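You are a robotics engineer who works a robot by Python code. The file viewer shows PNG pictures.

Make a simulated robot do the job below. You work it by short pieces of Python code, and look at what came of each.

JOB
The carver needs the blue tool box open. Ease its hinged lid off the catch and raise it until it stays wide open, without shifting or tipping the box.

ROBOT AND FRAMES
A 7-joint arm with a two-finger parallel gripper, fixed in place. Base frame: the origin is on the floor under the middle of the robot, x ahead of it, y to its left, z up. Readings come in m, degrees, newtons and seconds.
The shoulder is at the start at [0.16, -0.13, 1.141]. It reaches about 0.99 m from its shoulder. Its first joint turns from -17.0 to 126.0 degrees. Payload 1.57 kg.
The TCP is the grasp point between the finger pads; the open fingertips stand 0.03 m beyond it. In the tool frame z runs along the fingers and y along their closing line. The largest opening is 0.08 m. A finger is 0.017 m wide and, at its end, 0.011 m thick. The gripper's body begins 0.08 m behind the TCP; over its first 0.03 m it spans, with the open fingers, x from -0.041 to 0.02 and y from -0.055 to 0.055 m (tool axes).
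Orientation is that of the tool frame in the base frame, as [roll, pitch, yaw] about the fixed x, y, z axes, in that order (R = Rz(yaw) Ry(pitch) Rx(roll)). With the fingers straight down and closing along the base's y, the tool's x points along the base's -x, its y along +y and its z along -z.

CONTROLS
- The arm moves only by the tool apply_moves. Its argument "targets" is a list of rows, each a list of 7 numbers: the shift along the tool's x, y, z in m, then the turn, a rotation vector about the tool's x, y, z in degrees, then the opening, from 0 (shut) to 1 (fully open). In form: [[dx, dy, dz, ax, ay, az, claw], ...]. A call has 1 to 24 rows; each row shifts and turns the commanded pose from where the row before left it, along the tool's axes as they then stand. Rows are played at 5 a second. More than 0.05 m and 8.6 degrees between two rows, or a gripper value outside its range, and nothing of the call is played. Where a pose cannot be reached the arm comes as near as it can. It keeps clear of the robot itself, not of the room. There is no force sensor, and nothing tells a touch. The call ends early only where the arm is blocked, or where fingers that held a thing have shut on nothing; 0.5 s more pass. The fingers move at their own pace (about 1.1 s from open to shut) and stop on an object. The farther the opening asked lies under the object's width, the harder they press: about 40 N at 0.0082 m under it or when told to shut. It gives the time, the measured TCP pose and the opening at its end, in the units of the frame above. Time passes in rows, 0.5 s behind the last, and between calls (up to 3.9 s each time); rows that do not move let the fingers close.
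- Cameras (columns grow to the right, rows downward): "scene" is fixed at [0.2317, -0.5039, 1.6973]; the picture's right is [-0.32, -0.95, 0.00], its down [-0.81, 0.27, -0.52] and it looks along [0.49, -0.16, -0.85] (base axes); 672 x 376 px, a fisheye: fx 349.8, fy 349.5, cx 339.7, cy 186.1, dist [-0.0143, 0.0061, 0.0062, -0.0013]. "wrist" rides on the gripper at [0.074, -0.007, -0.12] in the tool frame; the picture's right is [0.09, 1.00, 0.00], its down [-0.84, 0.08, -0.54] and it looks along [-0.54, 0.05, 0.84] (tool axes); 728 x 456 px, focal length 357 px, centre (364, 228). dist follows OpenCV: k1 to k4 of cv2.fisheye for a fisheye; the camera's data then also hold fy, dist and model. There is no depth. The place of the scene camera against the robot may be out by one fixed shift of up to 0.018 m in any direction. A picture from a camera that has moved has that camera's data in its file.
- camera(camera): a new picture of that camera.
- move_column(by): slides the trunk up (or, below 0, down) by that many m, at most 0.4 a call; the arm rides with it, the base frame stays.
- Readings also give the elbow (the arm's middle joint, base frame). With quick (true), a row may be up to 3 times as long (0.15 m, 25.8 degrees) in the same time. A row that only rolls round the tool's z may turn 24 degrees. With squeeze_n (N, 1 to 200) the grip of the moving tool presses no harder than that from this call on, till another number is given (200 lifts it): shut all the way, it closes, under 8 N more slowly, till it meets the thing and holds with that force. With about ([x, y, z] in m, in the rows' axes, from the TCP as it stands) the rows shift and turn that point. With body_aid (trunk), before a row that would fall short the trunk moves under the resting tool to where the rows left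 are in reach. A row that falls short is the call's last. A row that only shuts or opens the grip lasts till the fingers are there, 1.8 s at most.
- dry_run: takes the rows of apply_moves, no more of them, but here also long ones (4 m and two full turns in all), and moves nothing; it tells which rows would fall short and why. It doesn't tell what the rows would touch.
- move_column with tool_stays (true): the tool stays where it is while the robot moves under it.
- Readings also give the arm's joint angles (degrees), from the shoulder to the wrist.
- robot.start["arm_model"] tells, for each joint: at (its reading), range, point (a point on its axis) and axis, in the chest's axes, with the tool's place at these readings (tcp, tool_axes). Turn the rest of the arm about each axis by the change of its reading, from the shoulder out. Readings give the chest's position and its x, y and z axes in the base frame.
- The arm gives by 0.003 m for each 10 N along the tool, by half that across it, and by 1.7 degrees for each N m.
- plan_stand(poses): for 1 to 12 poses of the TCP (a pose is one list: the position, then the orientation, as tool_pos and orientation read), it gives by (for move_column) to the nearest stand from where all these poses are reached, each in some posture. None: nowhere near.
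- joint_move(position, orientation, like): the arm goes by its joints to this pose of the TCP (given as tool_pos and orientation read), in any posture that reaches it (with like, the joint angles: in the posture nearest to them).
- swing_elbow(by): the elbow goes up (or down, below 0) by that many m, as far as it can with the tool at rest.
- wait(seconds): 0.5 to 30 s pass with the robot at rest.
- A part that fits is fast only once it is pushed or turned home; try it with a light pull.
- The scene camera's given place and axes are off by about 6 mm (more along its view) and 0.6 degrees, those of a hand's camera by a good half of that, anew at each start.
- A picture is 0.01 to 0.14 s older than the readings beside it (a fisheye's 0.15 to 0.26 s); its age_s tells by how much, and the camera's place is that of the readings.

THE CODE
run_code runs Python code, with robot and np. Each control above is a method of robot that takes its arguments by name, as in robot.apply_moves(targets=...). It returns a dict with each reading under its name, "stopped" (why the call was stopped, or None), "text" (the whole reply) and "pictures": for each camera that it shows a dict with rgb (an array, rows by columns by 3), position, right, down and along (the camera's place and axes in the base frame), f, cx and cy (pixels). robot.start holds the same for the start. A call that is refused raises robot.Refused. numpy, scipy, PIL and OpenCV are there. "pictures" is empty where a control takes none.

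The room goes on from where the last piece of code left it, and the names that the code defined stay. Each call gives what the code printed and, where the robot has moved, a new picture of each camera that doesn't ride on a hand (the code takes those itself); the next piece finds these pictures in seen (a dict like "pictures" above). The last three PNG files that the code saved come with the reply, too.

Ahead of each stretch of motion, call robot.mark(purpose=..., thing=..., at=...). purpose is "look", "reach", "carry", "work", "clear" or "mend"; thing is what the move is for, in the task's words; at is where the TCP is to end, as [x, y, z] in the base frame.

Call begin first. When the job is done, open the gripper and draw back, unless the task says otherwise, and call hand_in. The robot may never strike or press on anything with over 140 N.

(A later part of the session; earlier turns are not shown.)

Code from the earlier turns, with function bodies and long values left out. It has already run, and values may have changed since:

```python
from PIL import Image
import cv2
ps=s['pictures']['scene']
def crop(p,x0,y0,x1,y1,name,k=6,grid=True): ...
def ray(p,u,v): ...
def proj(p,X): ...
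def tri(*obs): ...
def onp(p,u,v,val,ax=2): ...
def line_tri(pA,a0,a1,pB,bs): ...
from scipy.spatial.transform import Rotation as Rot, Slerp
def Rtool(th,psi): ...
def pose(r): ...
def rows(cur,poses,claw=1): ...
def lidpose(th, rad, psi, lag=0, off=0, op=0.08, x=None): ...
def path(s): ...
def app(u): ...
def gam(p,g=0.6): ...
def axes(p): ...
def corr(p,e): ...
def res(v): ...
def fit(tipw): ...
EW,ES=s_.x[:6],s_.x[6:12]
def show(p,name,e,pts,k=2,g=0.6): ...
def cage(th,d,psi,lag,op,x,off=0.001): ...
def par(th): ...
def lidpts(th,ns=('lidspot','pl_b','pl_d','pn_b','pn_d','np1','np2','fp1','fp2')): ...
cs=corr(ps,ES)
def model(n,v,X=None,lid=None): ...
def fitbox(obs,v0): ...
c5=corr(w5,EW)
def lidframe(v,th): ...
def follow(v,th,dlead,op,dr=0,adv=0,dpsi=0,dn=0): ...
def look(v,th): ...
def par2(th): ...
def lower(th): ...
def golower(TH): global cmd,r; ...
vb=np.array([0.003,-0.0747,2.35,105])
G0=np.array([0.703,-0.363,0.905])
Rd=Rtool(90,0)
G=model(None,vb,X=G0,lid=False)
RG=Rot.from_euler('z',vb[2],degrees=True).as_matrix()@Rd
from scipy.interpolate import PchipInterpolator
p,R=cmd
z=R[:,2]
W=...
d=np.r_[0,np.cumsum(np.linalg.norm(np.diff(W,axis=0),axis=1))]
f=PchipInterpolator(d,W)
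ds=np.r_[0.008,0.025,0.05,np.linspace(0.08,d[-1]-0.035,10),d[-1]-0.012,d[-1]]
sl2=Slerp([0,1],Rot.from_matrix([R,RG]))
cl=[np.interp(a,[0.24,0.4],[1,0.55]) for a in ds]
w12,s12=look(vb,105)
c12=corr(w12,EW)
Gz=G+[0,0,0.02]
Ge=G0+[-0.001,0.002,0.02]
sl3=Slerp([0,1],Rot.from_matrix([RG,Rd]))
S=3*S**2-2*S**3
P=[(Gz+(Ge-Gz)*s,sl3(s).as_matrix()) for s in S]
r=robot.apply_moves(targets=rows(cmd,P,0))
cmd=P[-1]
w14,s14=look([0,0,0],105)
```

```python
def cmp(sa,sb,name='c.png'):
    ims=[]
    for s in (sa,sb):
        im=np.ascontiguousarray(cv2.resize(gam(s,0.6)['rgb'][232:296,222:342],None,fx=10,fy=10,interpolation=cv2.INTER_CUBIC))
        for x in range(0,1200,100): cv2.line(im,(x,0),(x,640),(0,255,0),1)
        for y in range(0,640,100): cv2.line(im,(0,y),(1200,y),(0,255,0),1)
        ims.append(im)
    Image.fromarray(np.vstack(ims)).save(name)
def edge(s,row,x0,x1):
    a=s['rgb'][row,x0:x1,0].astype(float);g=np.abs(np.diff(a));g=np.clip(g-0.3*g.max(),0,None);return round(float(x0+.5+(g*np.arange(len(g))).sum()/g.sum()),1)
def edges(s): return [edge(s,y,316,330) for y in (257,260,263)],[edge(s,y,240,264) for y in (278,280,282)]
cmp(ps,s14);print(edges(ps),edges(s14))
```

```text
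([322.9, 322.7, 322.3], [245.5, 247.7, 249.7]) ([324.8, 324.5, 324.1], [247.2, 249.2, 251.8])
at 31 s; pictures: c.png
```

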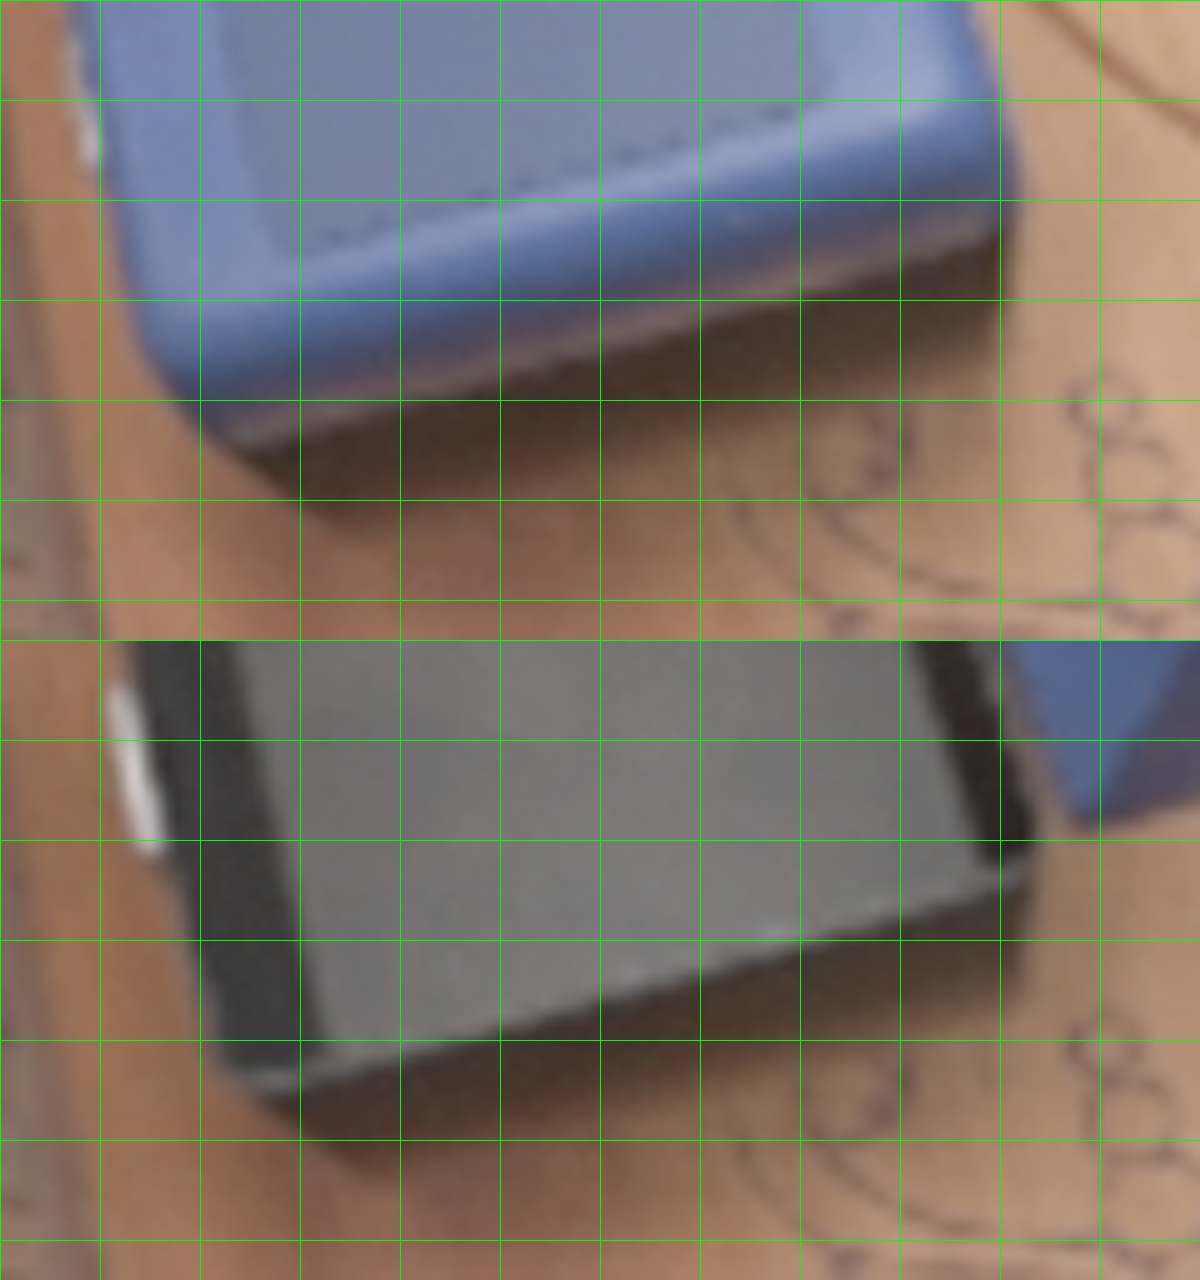

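```python
Gf=Ge+[0,0.004,0]
P=[(Ge+[0,0.002,0],Rd),(Gf,Rd)]
robot.mark(purpose='mend',thing='slide the tool box back to its place',at=list(map(float,Gf)))
r=robot.apply_moves(targets=rows(cmd,P,0));cmd=P[-1];print(r['tool_pos'])
P=[(Gf+np.array(a),Rd) for a in ([0,0,0],[0,0,0.012],[0,0,0.04],[-0.006,0.006,0.08],[-0.02,0.02,0.12],[-0.042,0.044,0.154],[-0.066,0.074,0.18],[-0.085,0.098,0.195],[-0.092,0.107,0.2])]
robot.mark(purpose='clear',thing='the blue tool box',at=list(map(float,P[-1][0])))
r=robot.apply_moves(targets=rows(cmd,P,[0.4,0.6,0.8,1,1,1,1,1,1]));cmd=P[-1];print(r['text'])
w15,s15=look([0,0,0],105);cmp(ps,s15);print(edges(ps),edges(s15))
```

```text
[0.7025, -0.3593, 0.9261]
time: 34.6
tool_pos: [0.6109, -0.2486, 1.1249]
orientation: [179.8, 0.2, -179.9]
gripper_width: 0.0801
joint angles: [53.1, 21.4, 47.6, 108.0, -18.2, 58.5, 2.2]
elbow: [0.282, -0.2501, 1.5034]
joints allow a turn about the tool's z of: [190.0, -220.0]
trunk travel left (down, up): [-0.716, 0.074]
chest position: [0.1607, -0.0, 1.139]
chest axes: [[1.0, 0.0, -0.0005], [0.0, 1.0, 0.0], [0.0005, 0.0, 1.0]]
([322.9, 322.7, 322.3], [245.5, 247.7, 249.7]) ([323.3, 322.8, 322.5], [244.1, 246.5, 248.3])
at 35 s; pictures: scene, w.png, s.png, c.png
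```

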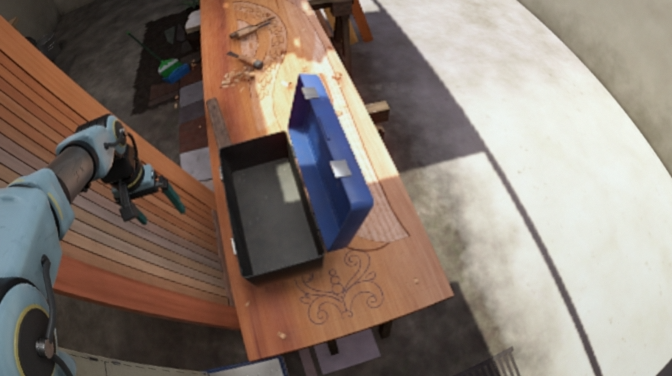

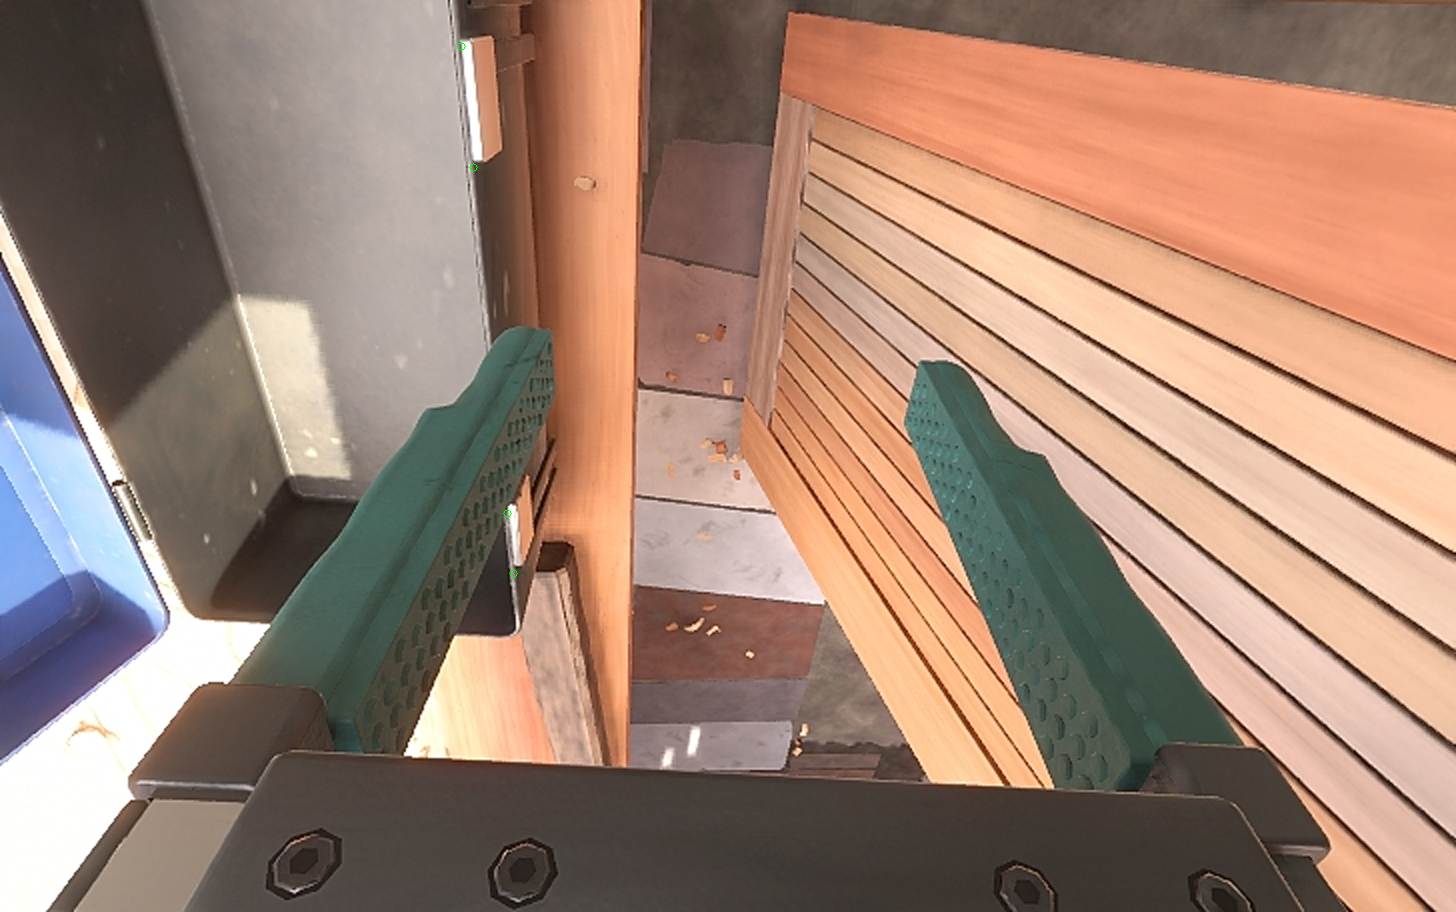

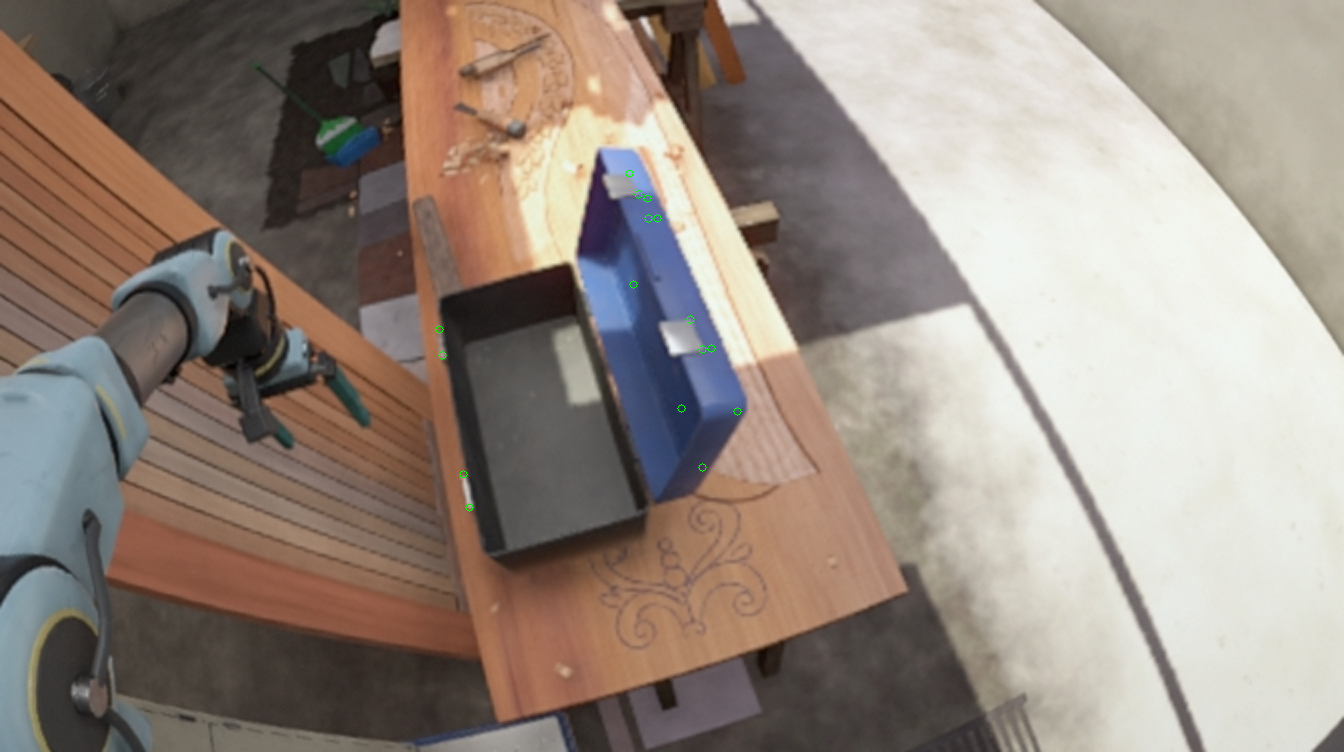

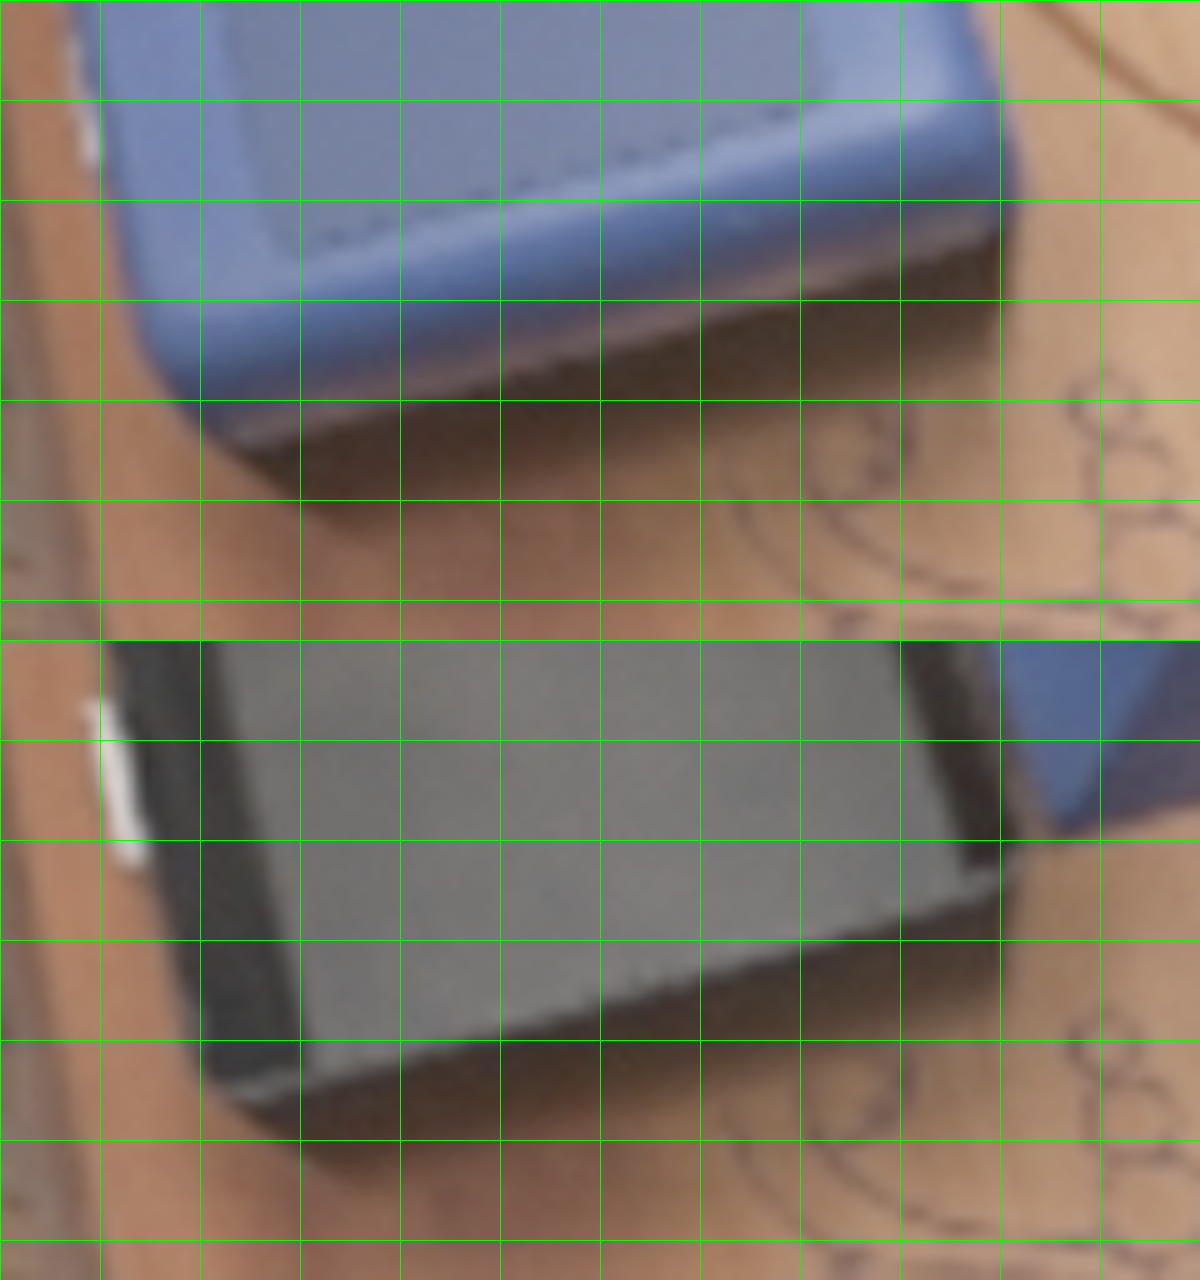

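Request:
hand_in()

```text
Handed in.
```

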